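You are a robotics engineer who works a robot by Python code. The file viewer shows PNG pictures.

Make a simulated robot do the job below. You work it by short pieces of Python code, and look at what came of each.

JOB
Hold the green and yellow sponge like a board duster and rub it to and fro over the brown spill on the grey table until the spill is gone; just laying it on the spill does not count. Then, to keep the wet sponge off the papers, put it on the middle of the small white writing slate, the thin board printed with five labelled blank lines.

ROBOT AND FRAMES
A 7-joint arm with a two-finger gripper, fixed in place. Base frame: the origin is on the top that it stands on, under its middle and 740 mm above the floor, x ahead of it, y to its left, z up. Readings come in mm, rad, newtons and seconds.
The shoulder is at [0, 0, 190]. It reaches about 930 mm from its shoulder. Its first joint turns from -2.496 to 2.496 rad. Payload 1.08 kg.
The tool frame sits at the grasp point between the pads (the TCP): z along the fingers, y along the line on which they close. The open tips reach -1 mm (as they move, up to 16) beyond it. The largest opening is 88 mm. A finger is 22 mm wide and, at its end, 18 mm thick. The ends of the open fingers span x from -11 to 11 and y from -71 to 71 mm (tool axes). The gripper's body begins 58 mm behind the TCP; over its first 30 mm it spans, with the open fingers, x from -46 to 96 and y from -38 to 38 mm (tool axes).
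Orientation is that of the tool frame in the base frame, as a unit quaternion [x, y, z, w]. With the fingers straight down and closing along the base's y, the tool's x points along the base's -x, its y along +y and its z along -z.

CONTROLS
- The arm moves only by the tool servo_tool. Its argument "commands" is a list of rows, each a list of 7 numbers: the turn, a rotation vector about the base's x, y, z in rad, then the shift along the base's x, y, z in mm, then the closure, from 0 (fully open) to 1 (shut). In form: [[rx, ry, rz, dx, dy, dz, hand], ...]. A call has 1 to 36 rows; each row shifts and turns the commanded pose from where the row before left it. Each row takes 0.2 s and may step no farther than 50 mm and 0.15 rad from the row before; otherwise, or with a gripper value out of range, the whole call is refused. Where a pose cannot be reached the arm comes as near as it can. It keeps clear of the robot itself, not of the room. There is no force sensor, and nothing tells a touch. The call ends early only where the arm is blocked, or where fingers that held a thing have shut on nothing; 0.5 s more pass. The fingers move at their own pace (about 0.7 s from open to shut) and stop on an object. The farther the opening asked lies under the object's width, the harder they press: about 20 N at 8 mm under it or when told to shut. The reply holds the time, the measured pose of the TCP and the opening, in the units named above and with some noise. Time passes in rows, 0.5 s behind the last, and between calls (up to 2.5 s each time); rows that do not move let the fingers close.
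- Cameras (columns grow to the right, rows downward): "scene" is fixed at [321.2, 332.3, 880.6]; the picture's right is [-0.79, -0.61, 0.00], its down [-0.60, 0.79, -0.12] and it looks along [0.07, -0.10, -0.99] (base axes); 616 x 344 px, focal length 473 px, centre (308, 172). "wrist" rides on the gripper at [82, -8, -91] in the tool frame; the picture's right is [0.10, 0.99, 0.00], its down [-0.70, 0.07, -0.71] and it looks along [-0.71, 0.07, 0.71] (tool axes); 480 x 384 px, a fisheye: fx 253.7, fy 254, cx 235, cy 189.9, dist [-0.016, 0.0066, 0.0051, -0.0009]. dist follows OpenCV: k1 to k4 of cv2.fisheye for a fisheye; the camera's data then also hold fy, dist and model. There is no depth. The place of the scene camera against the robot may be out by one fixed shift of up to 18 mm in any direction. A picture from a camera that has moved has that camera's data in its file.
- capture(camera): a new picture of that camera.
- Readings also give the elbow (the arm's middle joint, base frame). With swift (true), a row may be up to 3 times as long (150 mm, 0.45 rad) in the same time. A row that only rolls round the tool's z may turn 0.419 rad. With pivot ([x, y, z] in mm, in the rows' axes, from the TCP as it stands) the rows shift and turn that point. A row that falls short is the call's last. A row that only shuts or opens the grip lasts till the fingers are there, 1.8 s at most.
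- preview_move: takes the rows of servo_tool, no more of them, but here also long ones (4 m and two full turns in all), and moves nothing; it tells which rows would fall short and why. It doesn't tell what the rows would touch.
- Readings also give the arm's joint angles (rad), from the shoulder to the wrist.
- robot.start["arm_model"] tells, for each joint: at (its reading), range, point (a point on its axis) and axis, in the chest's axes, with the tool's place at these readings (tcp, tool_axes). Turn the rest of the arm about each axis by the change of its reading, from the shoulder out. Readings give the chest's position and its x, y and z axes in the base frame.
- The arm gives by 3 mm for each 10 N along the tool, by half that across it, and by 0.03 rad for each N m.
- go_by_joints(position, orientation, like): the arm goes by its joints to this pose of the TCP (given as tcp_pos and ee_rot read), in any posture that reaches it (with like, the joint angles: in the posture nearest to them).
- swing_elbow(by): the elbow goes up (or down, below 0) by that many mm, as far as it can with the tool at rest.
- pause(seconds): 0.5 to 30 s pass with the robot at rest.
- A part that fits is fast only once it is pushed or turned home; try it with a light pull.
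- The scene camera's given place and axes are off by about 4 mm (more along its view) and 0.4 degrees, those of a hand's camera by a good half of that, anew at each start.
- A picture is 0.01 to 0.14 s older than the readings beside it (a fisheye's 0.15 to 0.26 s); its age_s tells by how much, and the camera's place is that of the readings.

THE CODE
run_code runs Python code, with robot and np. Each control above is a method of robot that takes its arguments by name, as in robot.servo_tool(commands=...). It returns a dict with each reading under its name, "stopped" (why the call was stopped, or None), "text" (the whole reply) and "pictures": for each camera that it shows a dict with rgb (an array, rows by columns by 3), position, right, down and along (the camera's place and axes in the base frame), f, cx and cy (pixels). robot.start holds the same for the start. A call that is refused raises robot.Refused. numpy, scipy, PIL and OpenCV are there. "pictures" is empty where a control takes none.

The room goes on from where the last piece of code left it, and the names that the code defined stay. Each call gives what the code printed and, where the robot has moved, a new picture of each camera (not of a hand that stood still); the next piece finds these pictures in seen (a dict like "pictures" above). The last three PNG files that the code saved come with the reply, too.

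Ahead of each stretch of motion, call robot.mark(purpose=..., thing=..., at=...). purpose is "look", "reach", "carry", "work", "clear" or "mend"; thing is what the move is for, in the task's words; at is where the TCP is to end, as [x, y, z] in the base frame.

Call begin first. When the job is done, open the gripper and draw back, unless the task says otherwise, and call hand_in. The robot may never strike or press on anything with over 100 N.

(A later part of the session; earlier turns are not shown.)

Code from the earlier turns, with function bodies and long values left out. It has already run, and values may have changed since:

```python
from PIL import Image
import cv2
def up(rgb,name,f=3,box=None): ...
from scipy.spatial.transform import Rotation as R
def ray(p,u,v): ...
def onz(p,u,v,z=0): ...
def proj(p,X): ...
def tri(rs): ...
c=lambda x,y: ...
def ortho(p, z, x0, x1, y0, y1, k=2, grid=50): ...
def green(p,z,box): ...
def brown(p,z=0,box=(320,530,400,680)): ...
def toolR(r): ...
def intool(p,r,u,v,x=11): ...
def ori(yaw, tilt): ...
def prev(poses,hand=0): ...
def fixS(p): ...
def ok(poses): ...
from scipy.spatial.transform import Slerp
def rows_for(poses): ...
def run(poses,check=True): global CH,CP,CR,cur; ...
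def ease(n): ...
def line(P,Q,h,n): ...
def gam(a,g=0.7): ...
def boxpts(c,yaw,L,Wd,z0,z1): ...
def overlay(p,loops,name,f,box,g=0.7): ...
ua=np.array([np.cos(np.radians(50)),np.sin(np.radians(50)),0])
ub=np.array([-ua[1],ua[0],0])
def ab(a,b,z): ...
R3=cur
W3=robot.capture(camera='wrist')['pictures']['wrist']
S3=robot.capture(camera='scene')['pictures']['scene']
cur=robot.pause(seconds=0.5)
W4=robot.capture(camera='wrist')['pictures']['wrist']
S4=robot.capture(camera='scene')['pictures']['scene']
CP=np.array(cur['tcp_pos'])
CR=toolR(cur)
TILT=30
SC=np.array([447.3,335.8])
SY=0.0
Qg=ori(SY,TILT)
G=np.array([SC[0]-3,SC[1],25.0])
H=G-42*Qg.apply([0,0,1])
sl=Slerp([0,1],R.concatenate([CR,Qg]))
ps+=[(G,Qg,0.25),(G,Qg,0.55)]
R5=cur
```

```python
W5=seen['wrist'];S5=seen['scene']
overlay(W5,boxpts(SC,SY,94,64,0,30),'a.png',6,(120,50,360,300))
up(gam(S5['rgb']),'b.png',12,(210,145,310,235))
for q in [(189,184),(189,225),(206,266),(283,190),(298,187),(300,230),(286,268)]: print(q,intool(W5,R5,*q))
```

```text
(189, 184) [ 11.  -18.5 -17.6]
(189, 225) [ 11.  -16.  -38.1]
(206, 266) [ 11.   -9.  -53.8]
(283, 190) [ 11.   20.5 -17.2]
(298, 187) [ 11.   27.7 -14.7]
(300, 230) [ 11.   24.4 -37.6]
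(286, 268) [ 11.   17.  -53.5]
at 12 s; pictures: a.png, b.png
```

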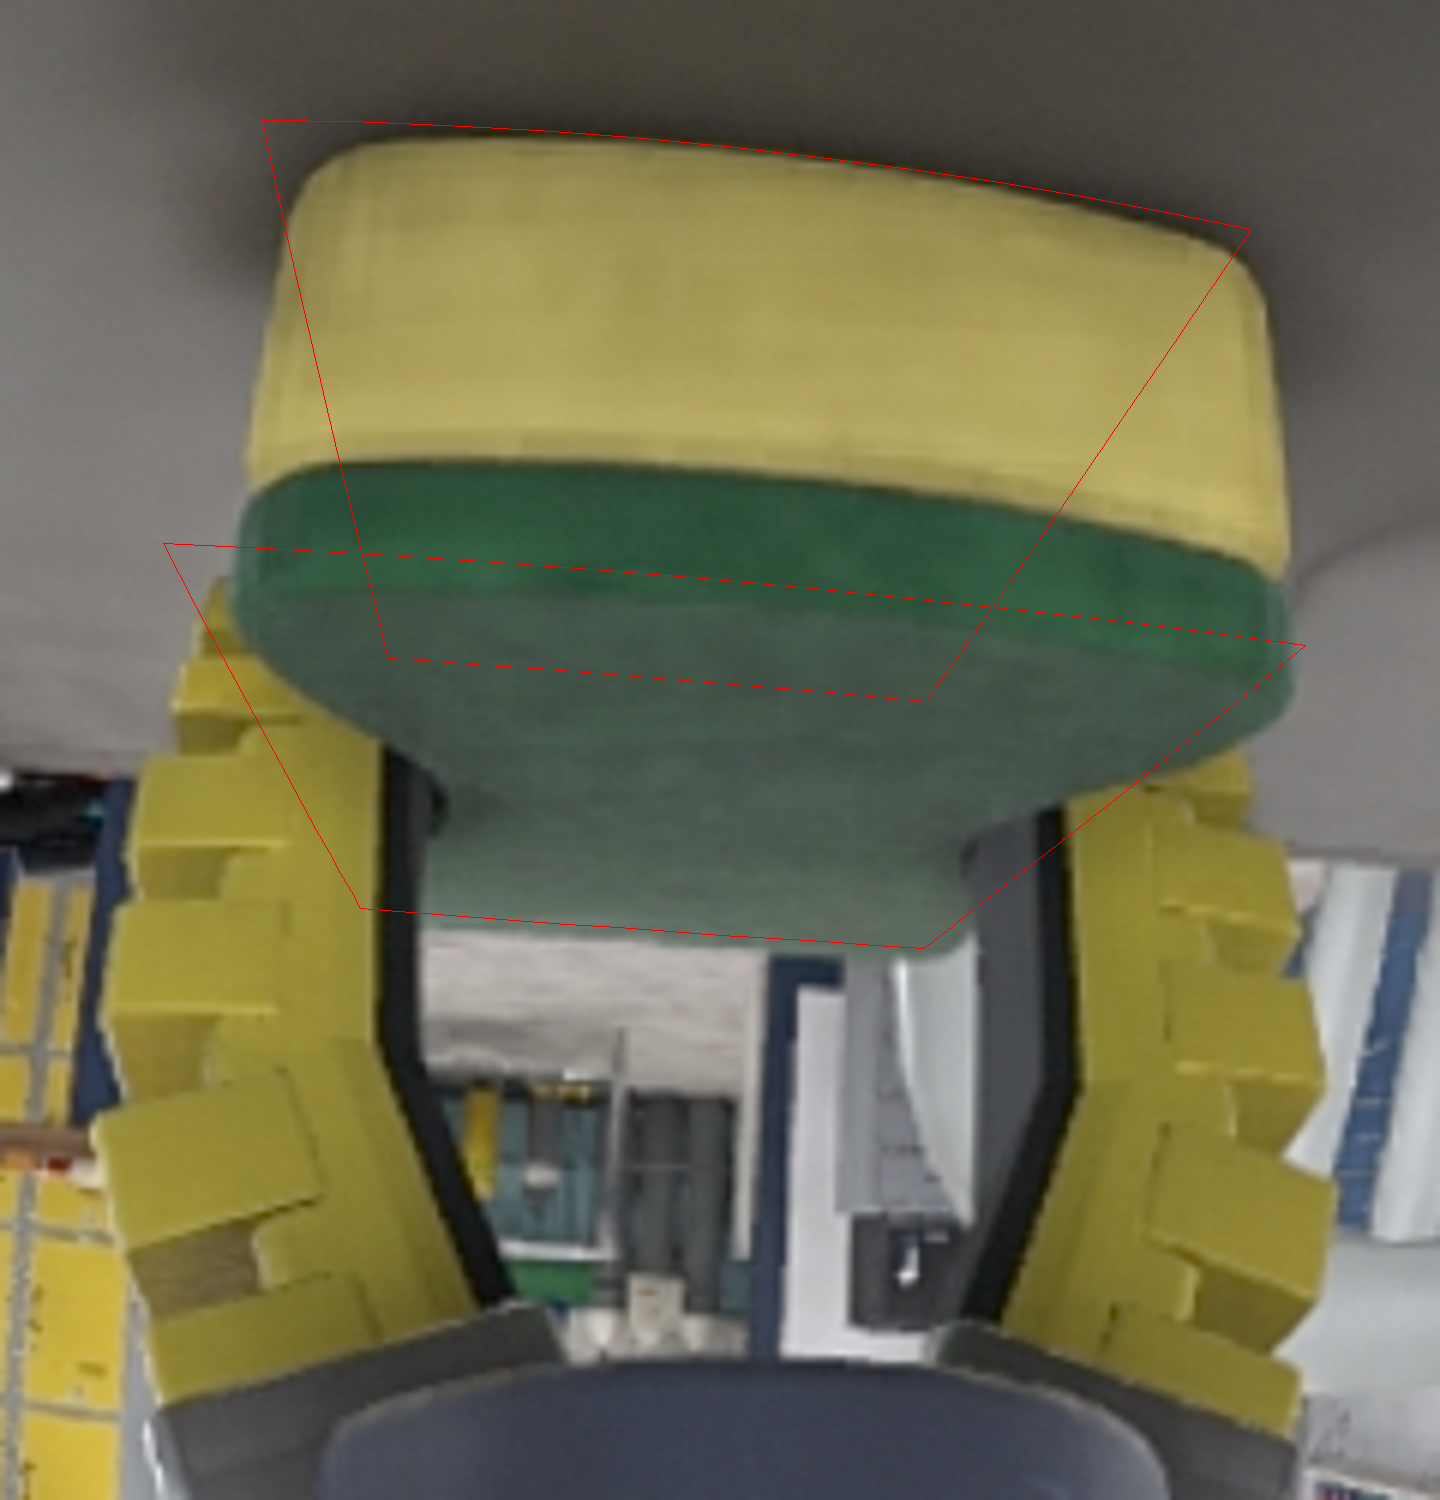

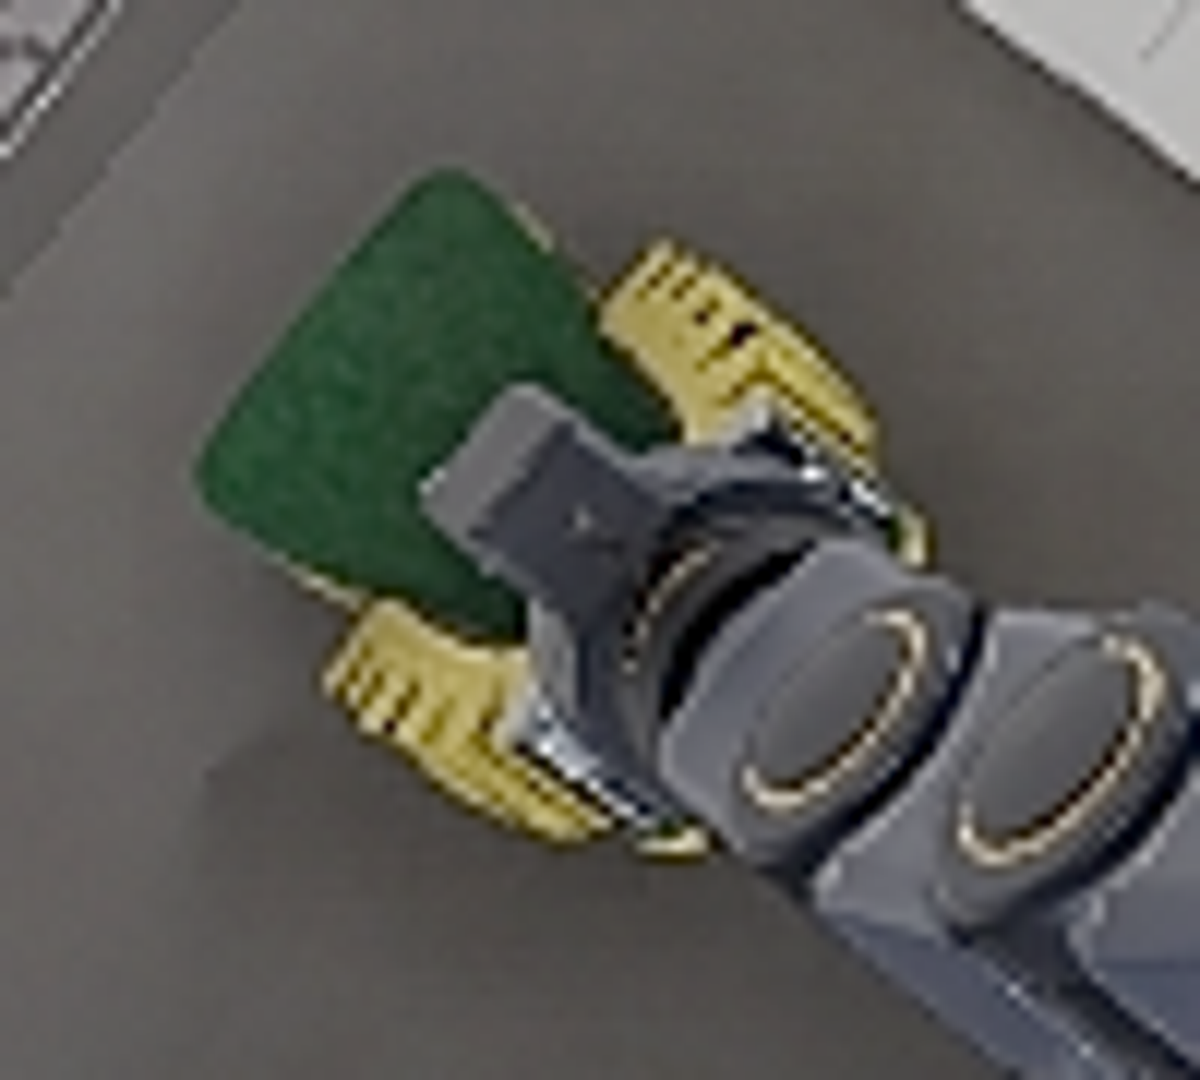

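```python
HG=0.55
E=ab(632,-66,32)
n=10;ps=[]
for i in range(1,n+1):
    t=i/n
    tt=np.clip((t-0.08)/0.92,0,1)
    e=0.6*(tt*tt*(3-2*tt))+0.4*tt
    P=G+(E-G)*e;P[2]=np.interp(t,[0,.1,.2,.3,.5,.7,.9,1],[25,32,39,43,45,43,36,32])
    ps.append((P,ori(SY+(46-SY)*e,TILT),HG))
print(np.abs(np.array(rows_for(ps))).max(0)*100)
robot.mark(purpose='carry',thing='green and yellow sponge',at=[float(x) for x in E])
run(ps);R6=cur
```

```text
[   0.     0.    11.3  176.1 1492.1  700.    55. ]
clock: 14.4
tcp_pos: [458.2, 442.3, 34.5]
ee_rot: [-0.38, 0.888, 0.102, 0.237]
gripper_width: 42.2
joint angles: [-0.087, 0.538, -0.459, 0.101, -0.216, 0.213, 0.333]
elbow: [298.8, 224.6, 306.9]
joints allow a turn about the tool's z of: [3.316, -3.316]
chest position: [0.4, 0.3, 275.1]
chest axes: [[1.0, 0.0, 0.0], [0.0, 1.0, 0.0], [0.0, 0.0, 1.0]]
stopped None cmd [456.8 441.7  32. ] err [1.4 0.6 2.5] rot err deg [-0.   0.1  0.4]
at 14 s; pictures: scene, wrist
```

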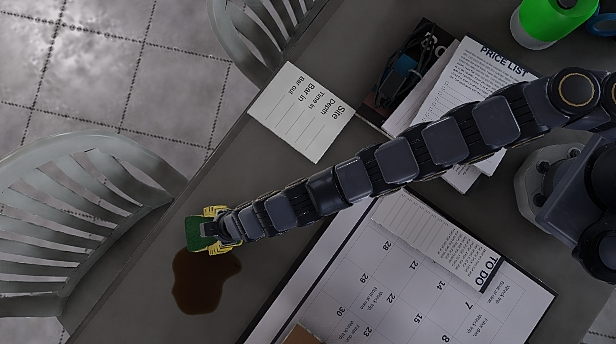

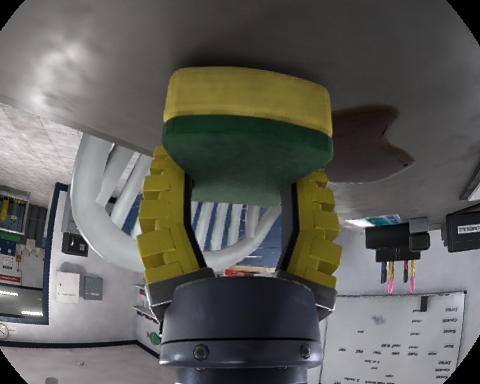

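```python
W6=seen['wrist'];S6=seen['scene']
def heldbox(r):
    B=boxpts(SC,SY,94,64,0,30)
    return [[np.array(r['tcp_pos'])+toolR(r).apply(toolR(R5).inv().apply(p-np.array(R5['tcp_pos']))) for p in L] for L in B]
overlay(W6,heldbox(R6),'a.png',6,(120,50,360,300))
for q in [(366,228),(410,224),(445,213),(335,220),(398,217),(460,198)]: print(q,onz(W6,*q))
def wp(a,b,z,tilt=None):
    P=ab(a,b,z);return (P,ori(50+np.degrees(np.arctan2(b,a))*0.7,TILT if tilt is None else tilt),HG)
def stroke(p0,p1,n):
    t=np.arange(1,n+1)/n;e=0.5*(0.5-0.5*np.cos(np.pi*t))+0.5*t
    ea=np.clip(t*2,0,1);ea=ea*ea*(3-2*ea)
    return [wp(p0[0]+(p1[0]-p0[0])*x,p0[1]+(p1[1]-p0[1])*y,p0[2]+(p1[2]-p0[2])*y) for x,y in zip(ea,e)]
def strokes(pts,step=24):
    o=[]
    for p0,p1 in zip(pts[:-1],pts[1:]): o+=stroke(p0,p1,max(3,int(np.ceil(np.hypot(p1[0]-p0[0],p1[1]-p0[1])/step))))
    return o
ZW=23.0
ps=[wp(632,-66,27),wp(632,-65,ZW)]+strokes([(632,-65,ZW),(632,36,ZW),(650,-68,ZW),(668,68,ZW),(680,-68,ZW),(690,80,ZW)])
print(len(ps),robot.preview_move(commands=rows_for(ps))['text'])
```

```text
(366, 228) [ 488.5 1003.2    0. ]
(410, 224) [ 372.8 1008.2    0. ]
(445, 213) [297.6 886.7   0. ]
(335, 220) [520.2 822.9   0. ]
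(398, 217) [398.6 863.7   0. ]
(460, 198) [292.3 748.3   0. ]
31 every row is in reach
at 14 s; pictures: scene, wrist, a.png
```

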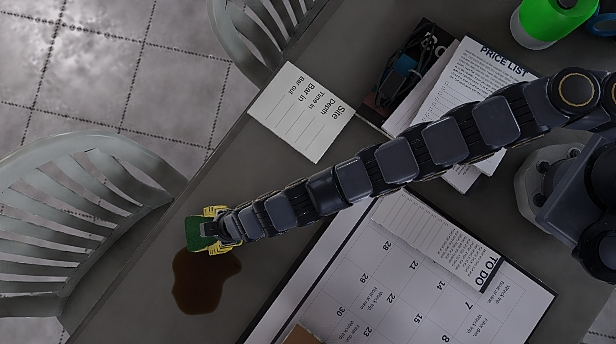

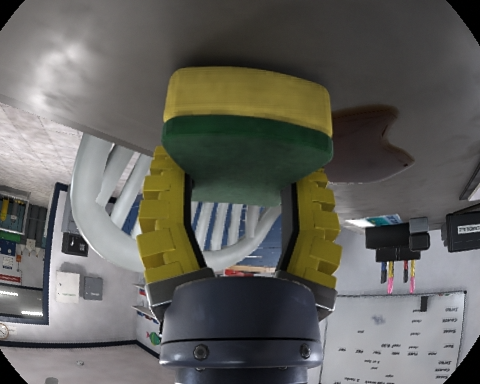

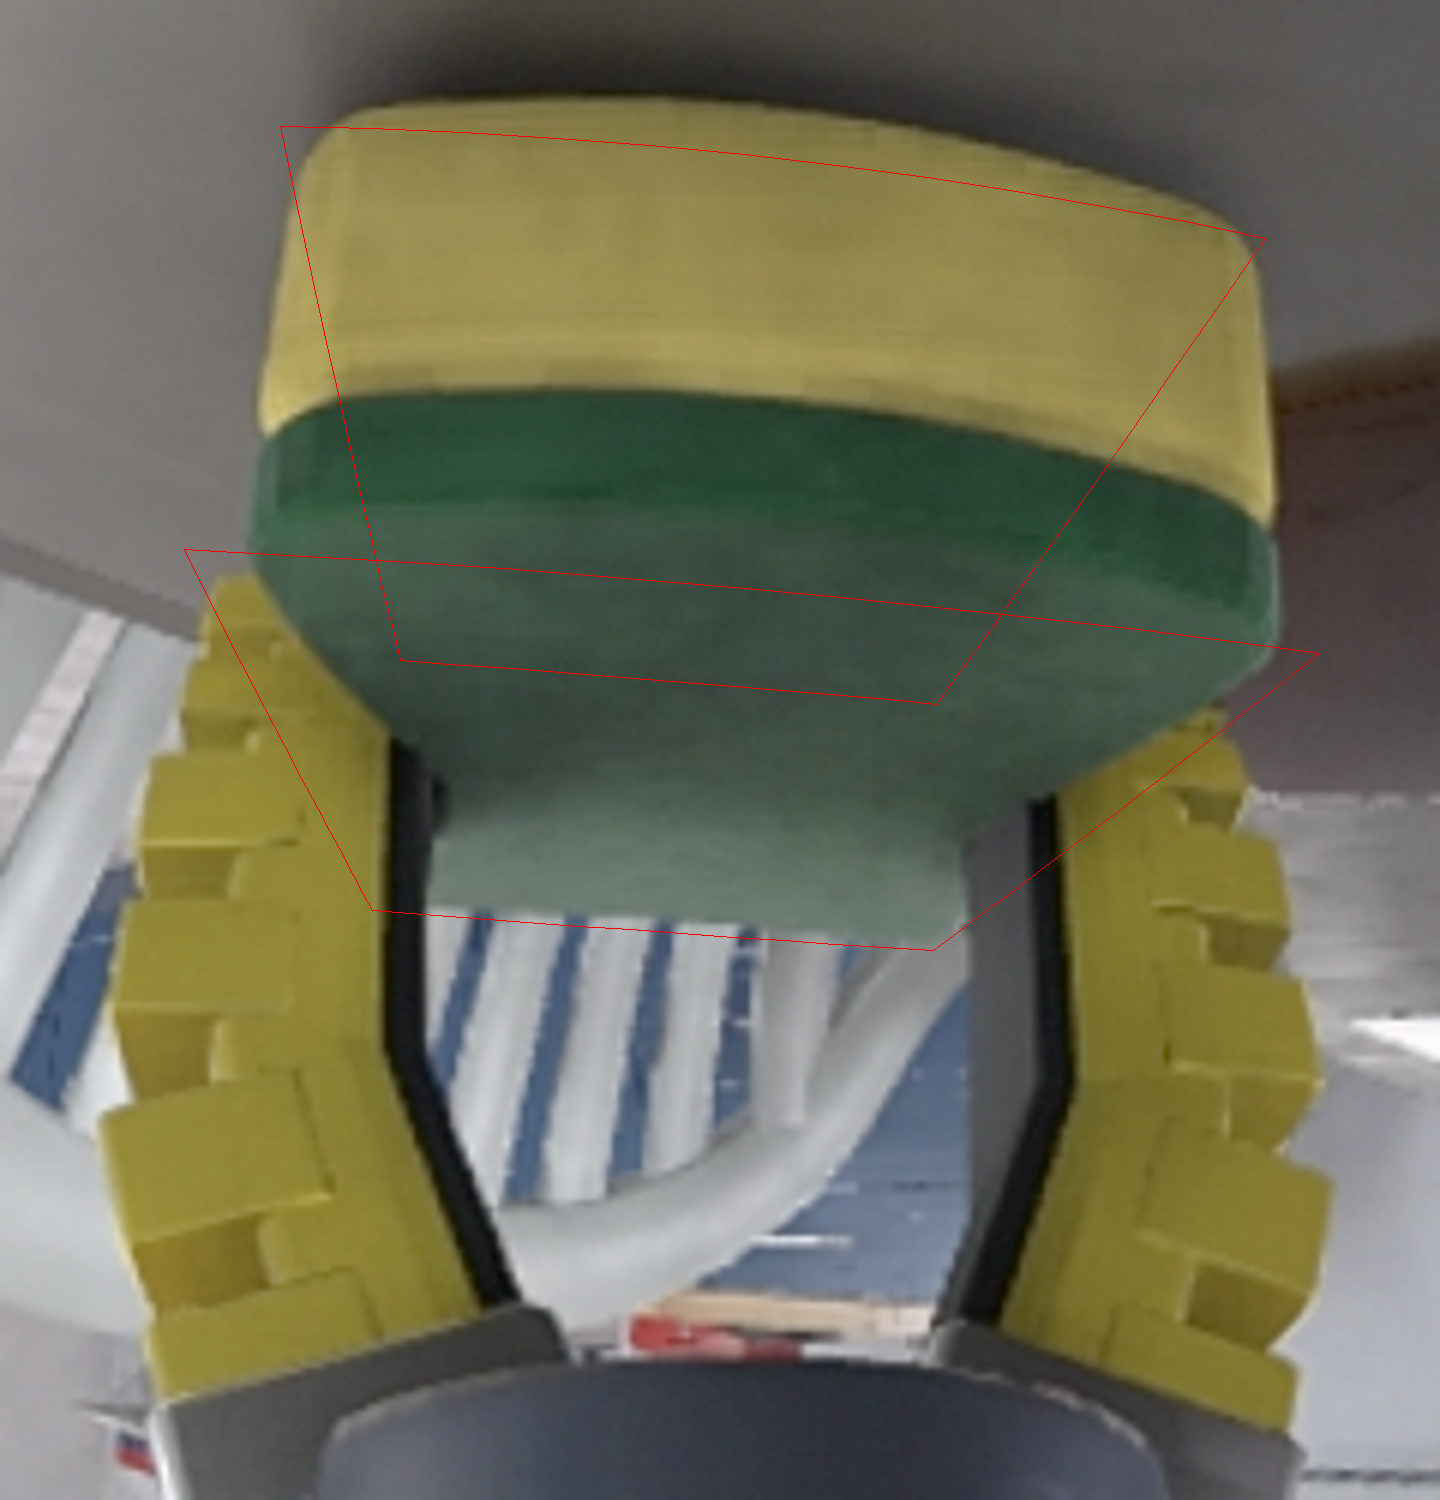

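```python
ZW=22.5
ps=[wp(632,-66,27),wp(632,-65,ZW)]+strokes([(632,-65,ZW),(632,36,ZW),(650,-72,ZW)],step=21)
robot.mark(purpose='work',thing='brown spill',at=[float(x) for x in ps[-1][0]])
run(ps);R7=cur
```

```text
clock: 17.3
tcp_pos: [472.1, 452.8, 23.5]
ee_rot: [-0.378, 0.888, 0.103, 0.241]
gripper_width: 43.2
joint angles: [-0.215, 0.559, -0.368, 0.082, -0.22, 0.216, 0.269]
elbow: [304.8, 239.5, 290.8]
joints allow a turn about the tool's z of: [3.316, -3.142]
chest position: [0.4, 0.3, 275.1]
chest axes: [[1.0, 0.0, 0.0001], [0.0, 1.0, 0.0001], [-0.0001, -0.0001, 1.0]]
stopped None cmd [473.  451.6  22.5] err [-0.9  1.2  1. ] rot err deg [ 0.3 -0.2  0.6]
at 17 s; pictures: scene, wrist
```

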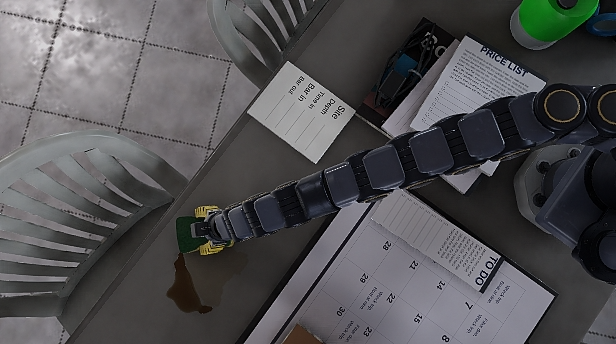

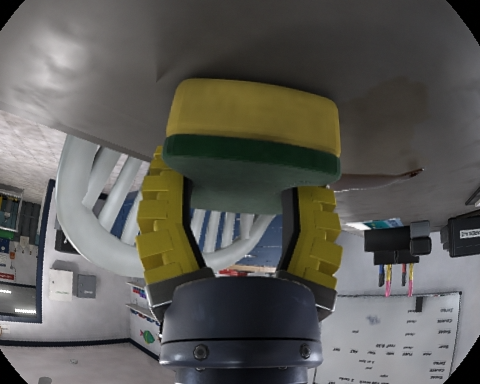

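```python
W7=seen['wrist'];S7=seen['scene']
def spillmap(Sx,Wx=None,name='a.png',box=(290,570,380,680)):
    a=ortho(fixS(Sx),0,*box,k=3)[0]
    ims=[a]
    if Wx is not None: ims.append(ortho(Wx,0,*box,k=3)[0])
    Image.fromarray(np.hstack(ims)).save(name)
spillmap(S7,W7)
up(gam(W7['rgb']),'b.png',4,(120,40,480,300))
P=brown(fixS(S7));print((P@ua[:2]).min(),(P@ua[:2]).max(),(P@ub[:2]).min(),(P@ub[:2]).max(),np.hypot(*P.T).max())
```

```text
672.6630206345422 747.9566639795862 -39.51850278834458 76.14622543847533 748.5736436717499
at 17 s; pictures: a.png, b.png
```

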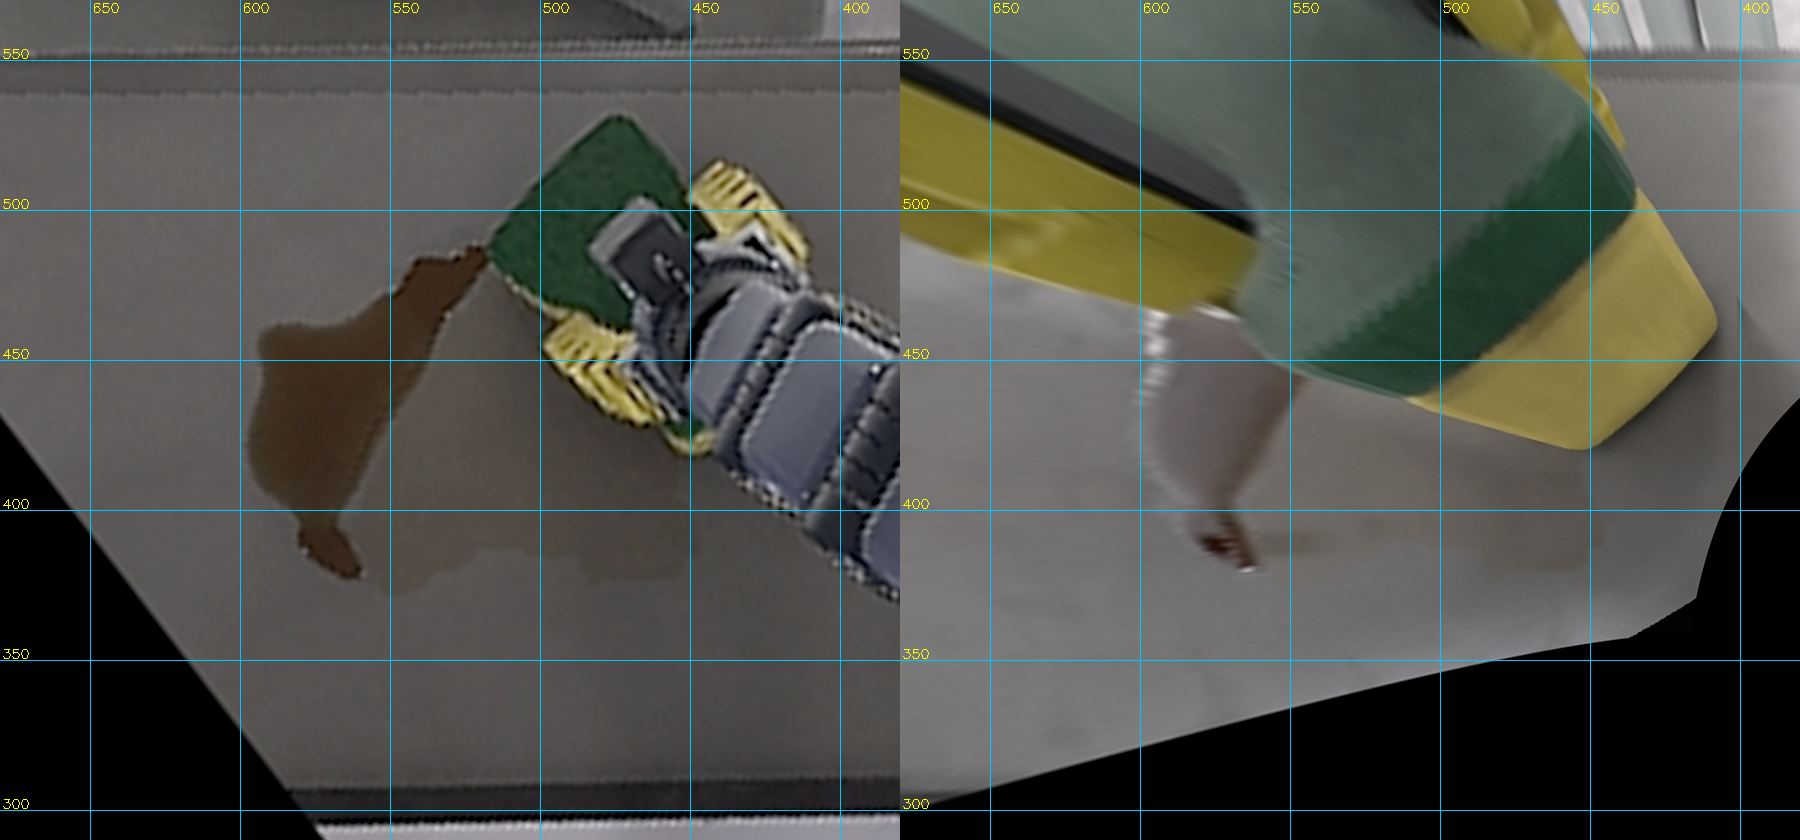

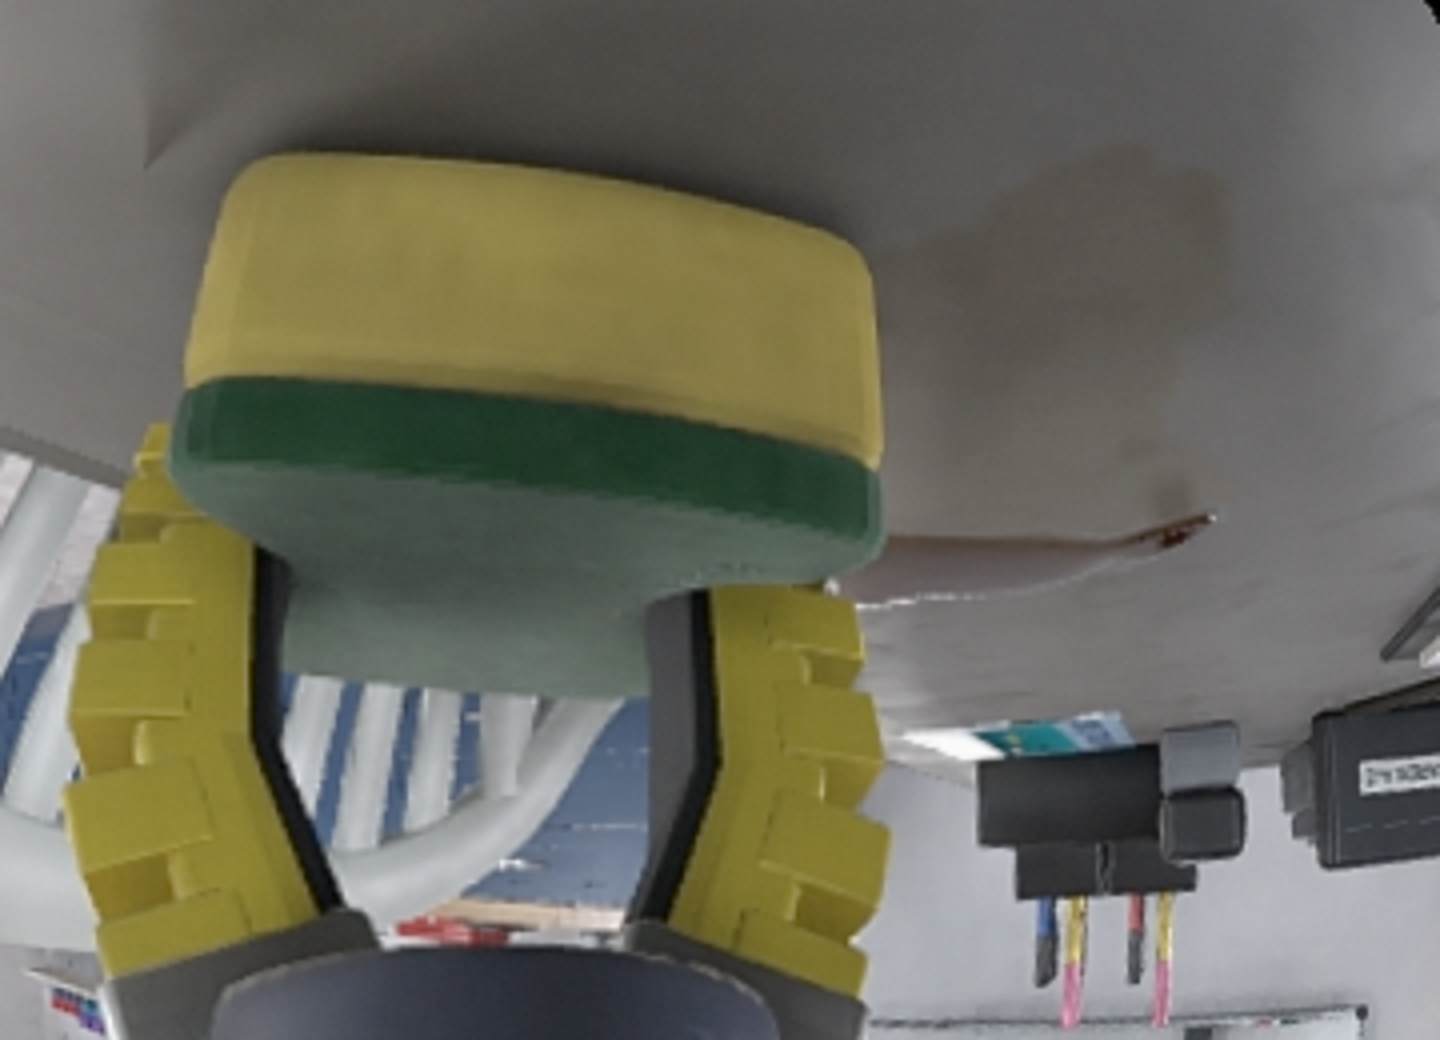

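```python
ZW=22.3
ps=[wp(651,-70,28,30),wp(657,-59,33,30.2),wp(667,-41,35,30.6),wp(679,-19,35,31.1),wp(690,3,35,31.5),wp(698,18,33,31.9),wp(702,24,28,32),wp(702,25,24,32),wp(702,25,ZW,32),wp(702,26,ZW,32)]
for a,b,t in [(701,29,32),(699,35,31.7),(696,42,31.3),(691,50,30.8),(685,58,30.3),(679,65,30),(674,69,30),(672,70,30)]: ps.append(wp(a,b,ZW,t))
robot.mark(purpose='work',thing='brown spill',at=[float(x) for x in ps[-1][0]])
if run(ps): 
    R8=cur;S8=robot.capture(camera='scene')['pictures']['scene'];W8=robot.capture(camera='wrist')['pictures']['wrist'];spillmap(S8,W8)
```

```text
clock: 21.3
tcp_pos: [379.4, 559.2, 24.3]
ee_rot: [-0.44, 0.859, 0.118, 0.233]
gripper_width: 43.2
joint angles: [-0.85, 0.541, -0.091, 0.099, -0.096, 0.199, 0.148]
elbow: [234.2, 332.1, 298.9]
joints allow a turn about the tool's z of: [2.443, -3.142]
chest position: [0.4, 0.3, 275.1]
chest axes: [[1.0, 0.0, 0.0], [0.0, 1.0, 0.0001], [0.0, -0.0001, 1.0]]
stopped None cmd [378.3 559.8  22.3] err [ 1.1 -0.6  2. ] rot err deg [ 0.2 -0.3  0. ]
at 21 s; pictures: scene, wrist, a.png
```

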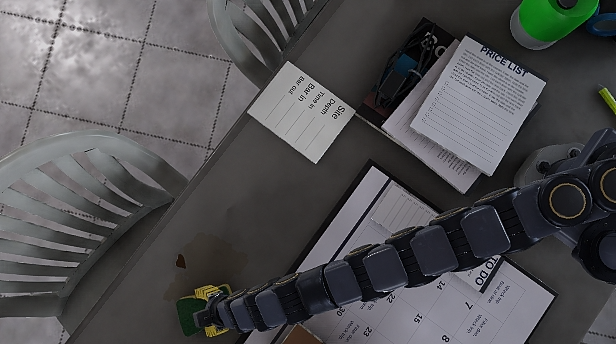

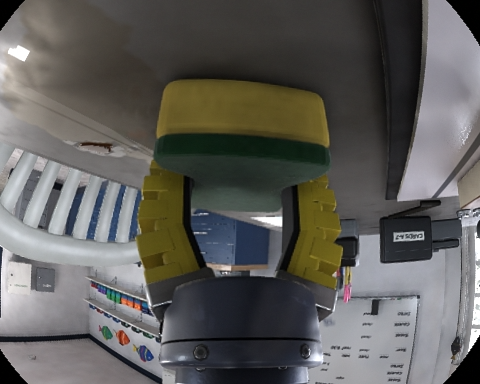

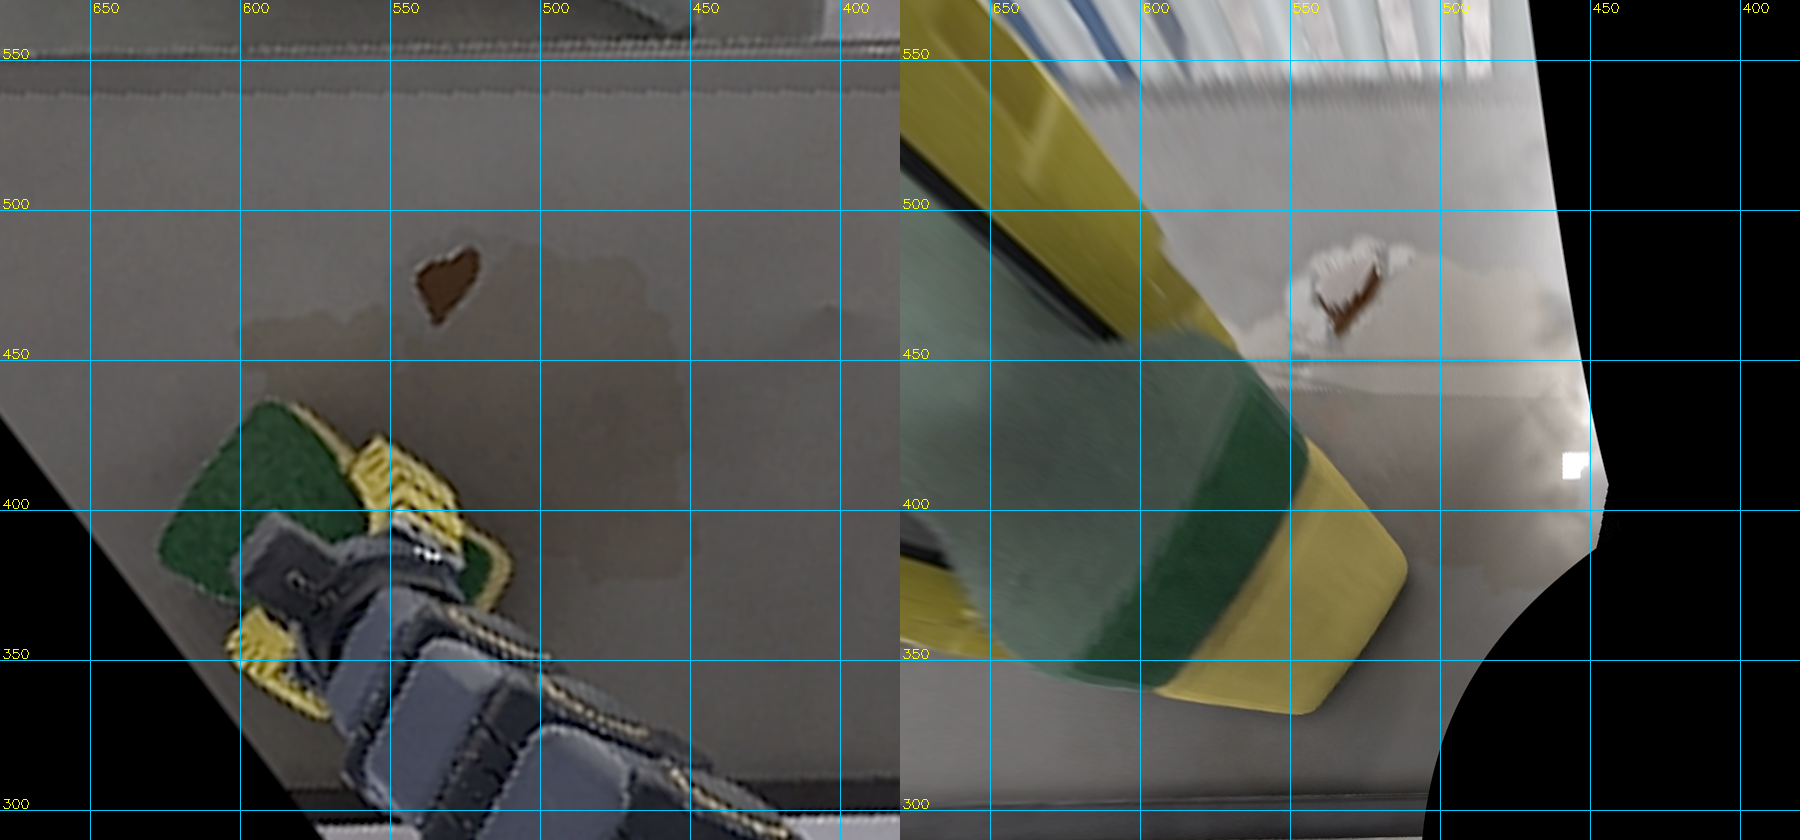

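```python
def wp(a,b,z,tilt=None):
    P=ab(a,b,z)
    if tilt is None: tilt=float(np.interp(np.hypot(a,b),[685,705],[30,32.2]))
    return (P,ori(50+np.degrees(np.arctan2(b,a))*0.7,tilt),HG)
def chroma(Sx,box=(290,570,380,680)):
    im,raw,X,Y=ortho(fixS(Sx),0,*box,k=3)
    r=cv2.GaussianBlur(raw.astype(np.float32),(0,0),5)
    c=(r[...,0]-r[...,2])/(r.mean(2)+1)
    return c,X,Y,im
def chromapic(L,name):
    o=[]
    for Sx in L:
        c,X,Y,im=chroma(Sx)
        o.append(cv2.applyColorMap(np.clip((c+0.02)/0.3*255,0,255).astype(np.uint8),cv2.COLORMAP_JET)[...,::-1])
    Image.fromarray(np.hstack(o)).save(name)
ps=strokes([(672,70,ZW),(701,-46,ZW)],step=13)+strokes([(701,-46,ZW),(698,70,ZW),(668,-72,ZW)],step=22)
robot.mark(purpose='work',thing='brown spill',at=[float(x) for x in ps[-1][0]])
if run(ps): 
    R9=cur;S9=robot.capture(camera='scene')['pictures']['scene'];W9=robot.capture(camera='wrist')['pictures']['wrist'];spillmap(S9,W9);chromapic([S7,S9],'b.png')
```

```text
clock: 26.2
tcp_pos: [482.7, 465.3, 24.3]
ee_rot: [-0.375, 0.89, 0.102, 0.238]
gripper_width: 43.2
joint angles: [-0.752, 0.529, -0.003, 0.119, 0.045, 0.185, -0.072]
elbow: [297.5, 280.6, 305.7]
joints allow a turn about the tool's z of: [3.316, -3.142]
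chest position: [0.4, 0.3, 275.1]
chest axes: [[1.0, 0.0, 0.0001], [0.0, 1.0, 0.0001], [-0.0001, -0.0001, 1.0]]
stopped None cmd [484.5 465.4  22.3] err [-1.8 -0.1  2. ] rot err deg [0.1 0.1 0. ]
at 26 s; pictures: scene, wrist, a.png, b.png
```

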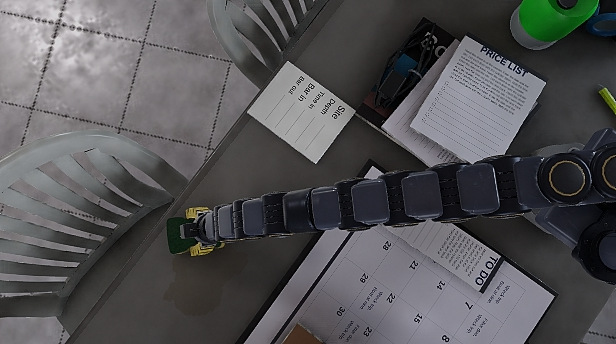

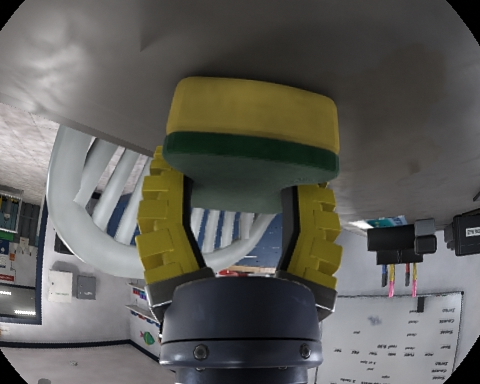

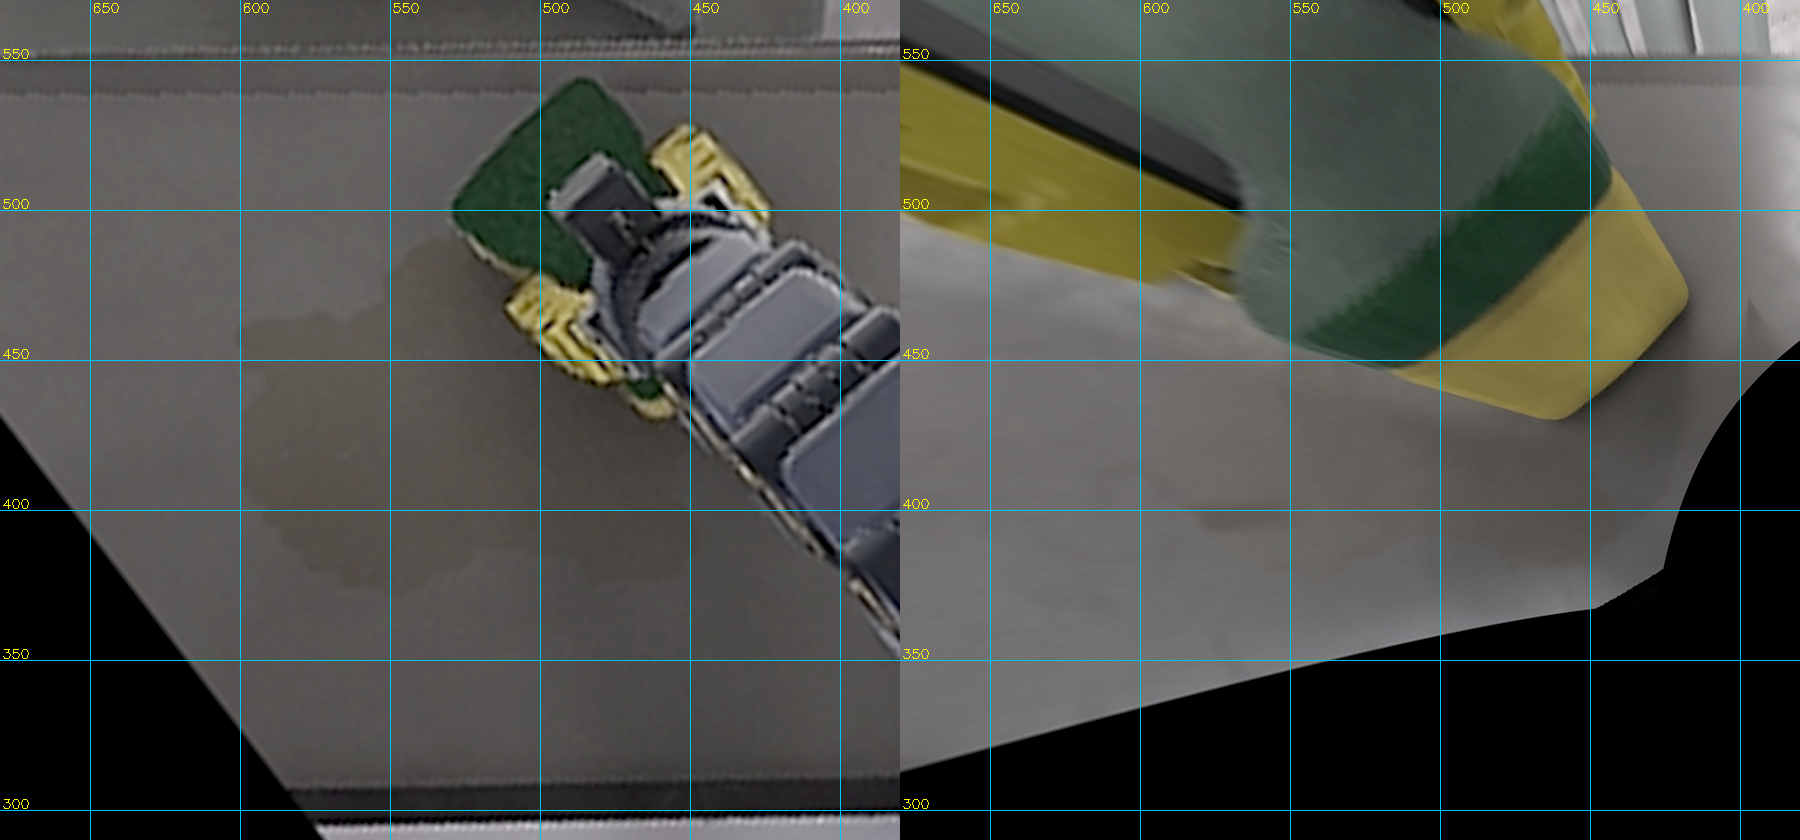

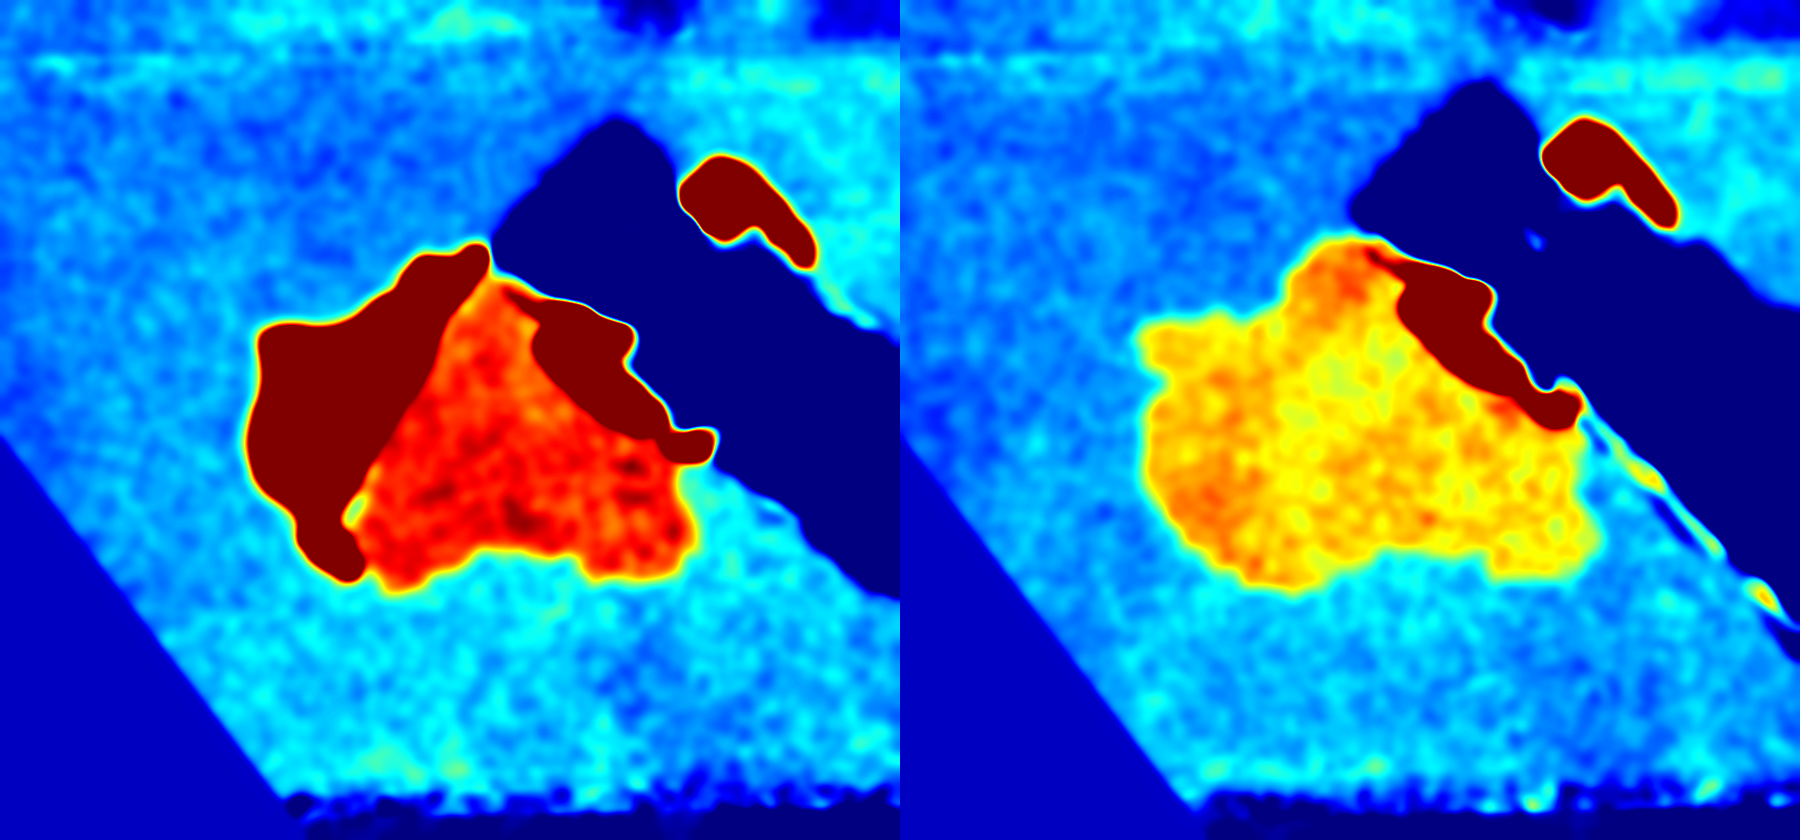

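```python
ps=strokes([(668,-72,ZW),(658,58,ZW)],step=22)
# back along the near rim, staying clear of the desk pad
for a,b in [(655,50),(645,33),(634,12),(626,-12),(622,-37),(622,-60),(624,-78),(625,-86)]: ps.append(wp(a,b,ZW))
print(min(p[0][0] for p in ps))
robot.mark(purpose='work',thing='brown spill',at=[float(x) for x in ps[-1][0]])
if run(ps): 
    R10=cur;S10=robot.capture(camera='scene')['pictures']['scene'];W10=robot.capture(camera='wrist')['pictures']['wrist'];spillmap(S10,W10);chromapic([S9,S10],'b.png')
    for nm,Sx in (('17',S7),('21',S8),('26',S9),('29',S10)):
        c,X,Y,_=chroma(Sx)
        print(nm,[round(float(c[np.hypot(X-x,Y-y)<7].mean()),3) for x,y in [(388,475),(410,505),(435,535),(400,570),(450,580),(478,535),(350,500),(500,600)]])
```

```text
378.52366947284213
clock: 29.4
tcp_pos: [465.8, 423.8, 23.5]
ee_rot: [-0.366, 0.894, 0.099, 0.238]
gripper_width: 43.2
joint angles: [-0.693, 0.466, -0.026, 0.234, 0.091, 0.094, -0.11]
elbow: [295.8, 262.8, 337.3]
joints allow a turn about the tool's z of: [2.793, -3.316]
chest position: [0.4, 0.3, 275.1]
chest axes: [[1.0, 0.0, 0.0001], [0.0, 1.0, 0.0001], [-0.0001, -0.0001, 1.0]]
stopped None cmd [467.6 423.5  22.3] err [-1.8  0.3  1.2] rot err deg [0.  0.2 0.1]
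17 [0.231, 0.241, 0.241, 0.584, 0.905, 0.923, 0.081, 0.061]
21 [0.223, 0.235, 0.237, -0.146, 0.222, 0.745, 0.084, 0.048]
26 [0.171, 0.181, 0.168, 0.202, 0.18, 0.209, 0.073, 0.057]
29 [0.168, 0.15, 0.136, 0.172, 0.154, 0.178, 0.074, 0.053]
at 29 s; pictures: scene, wrist, a.png, b.png
```

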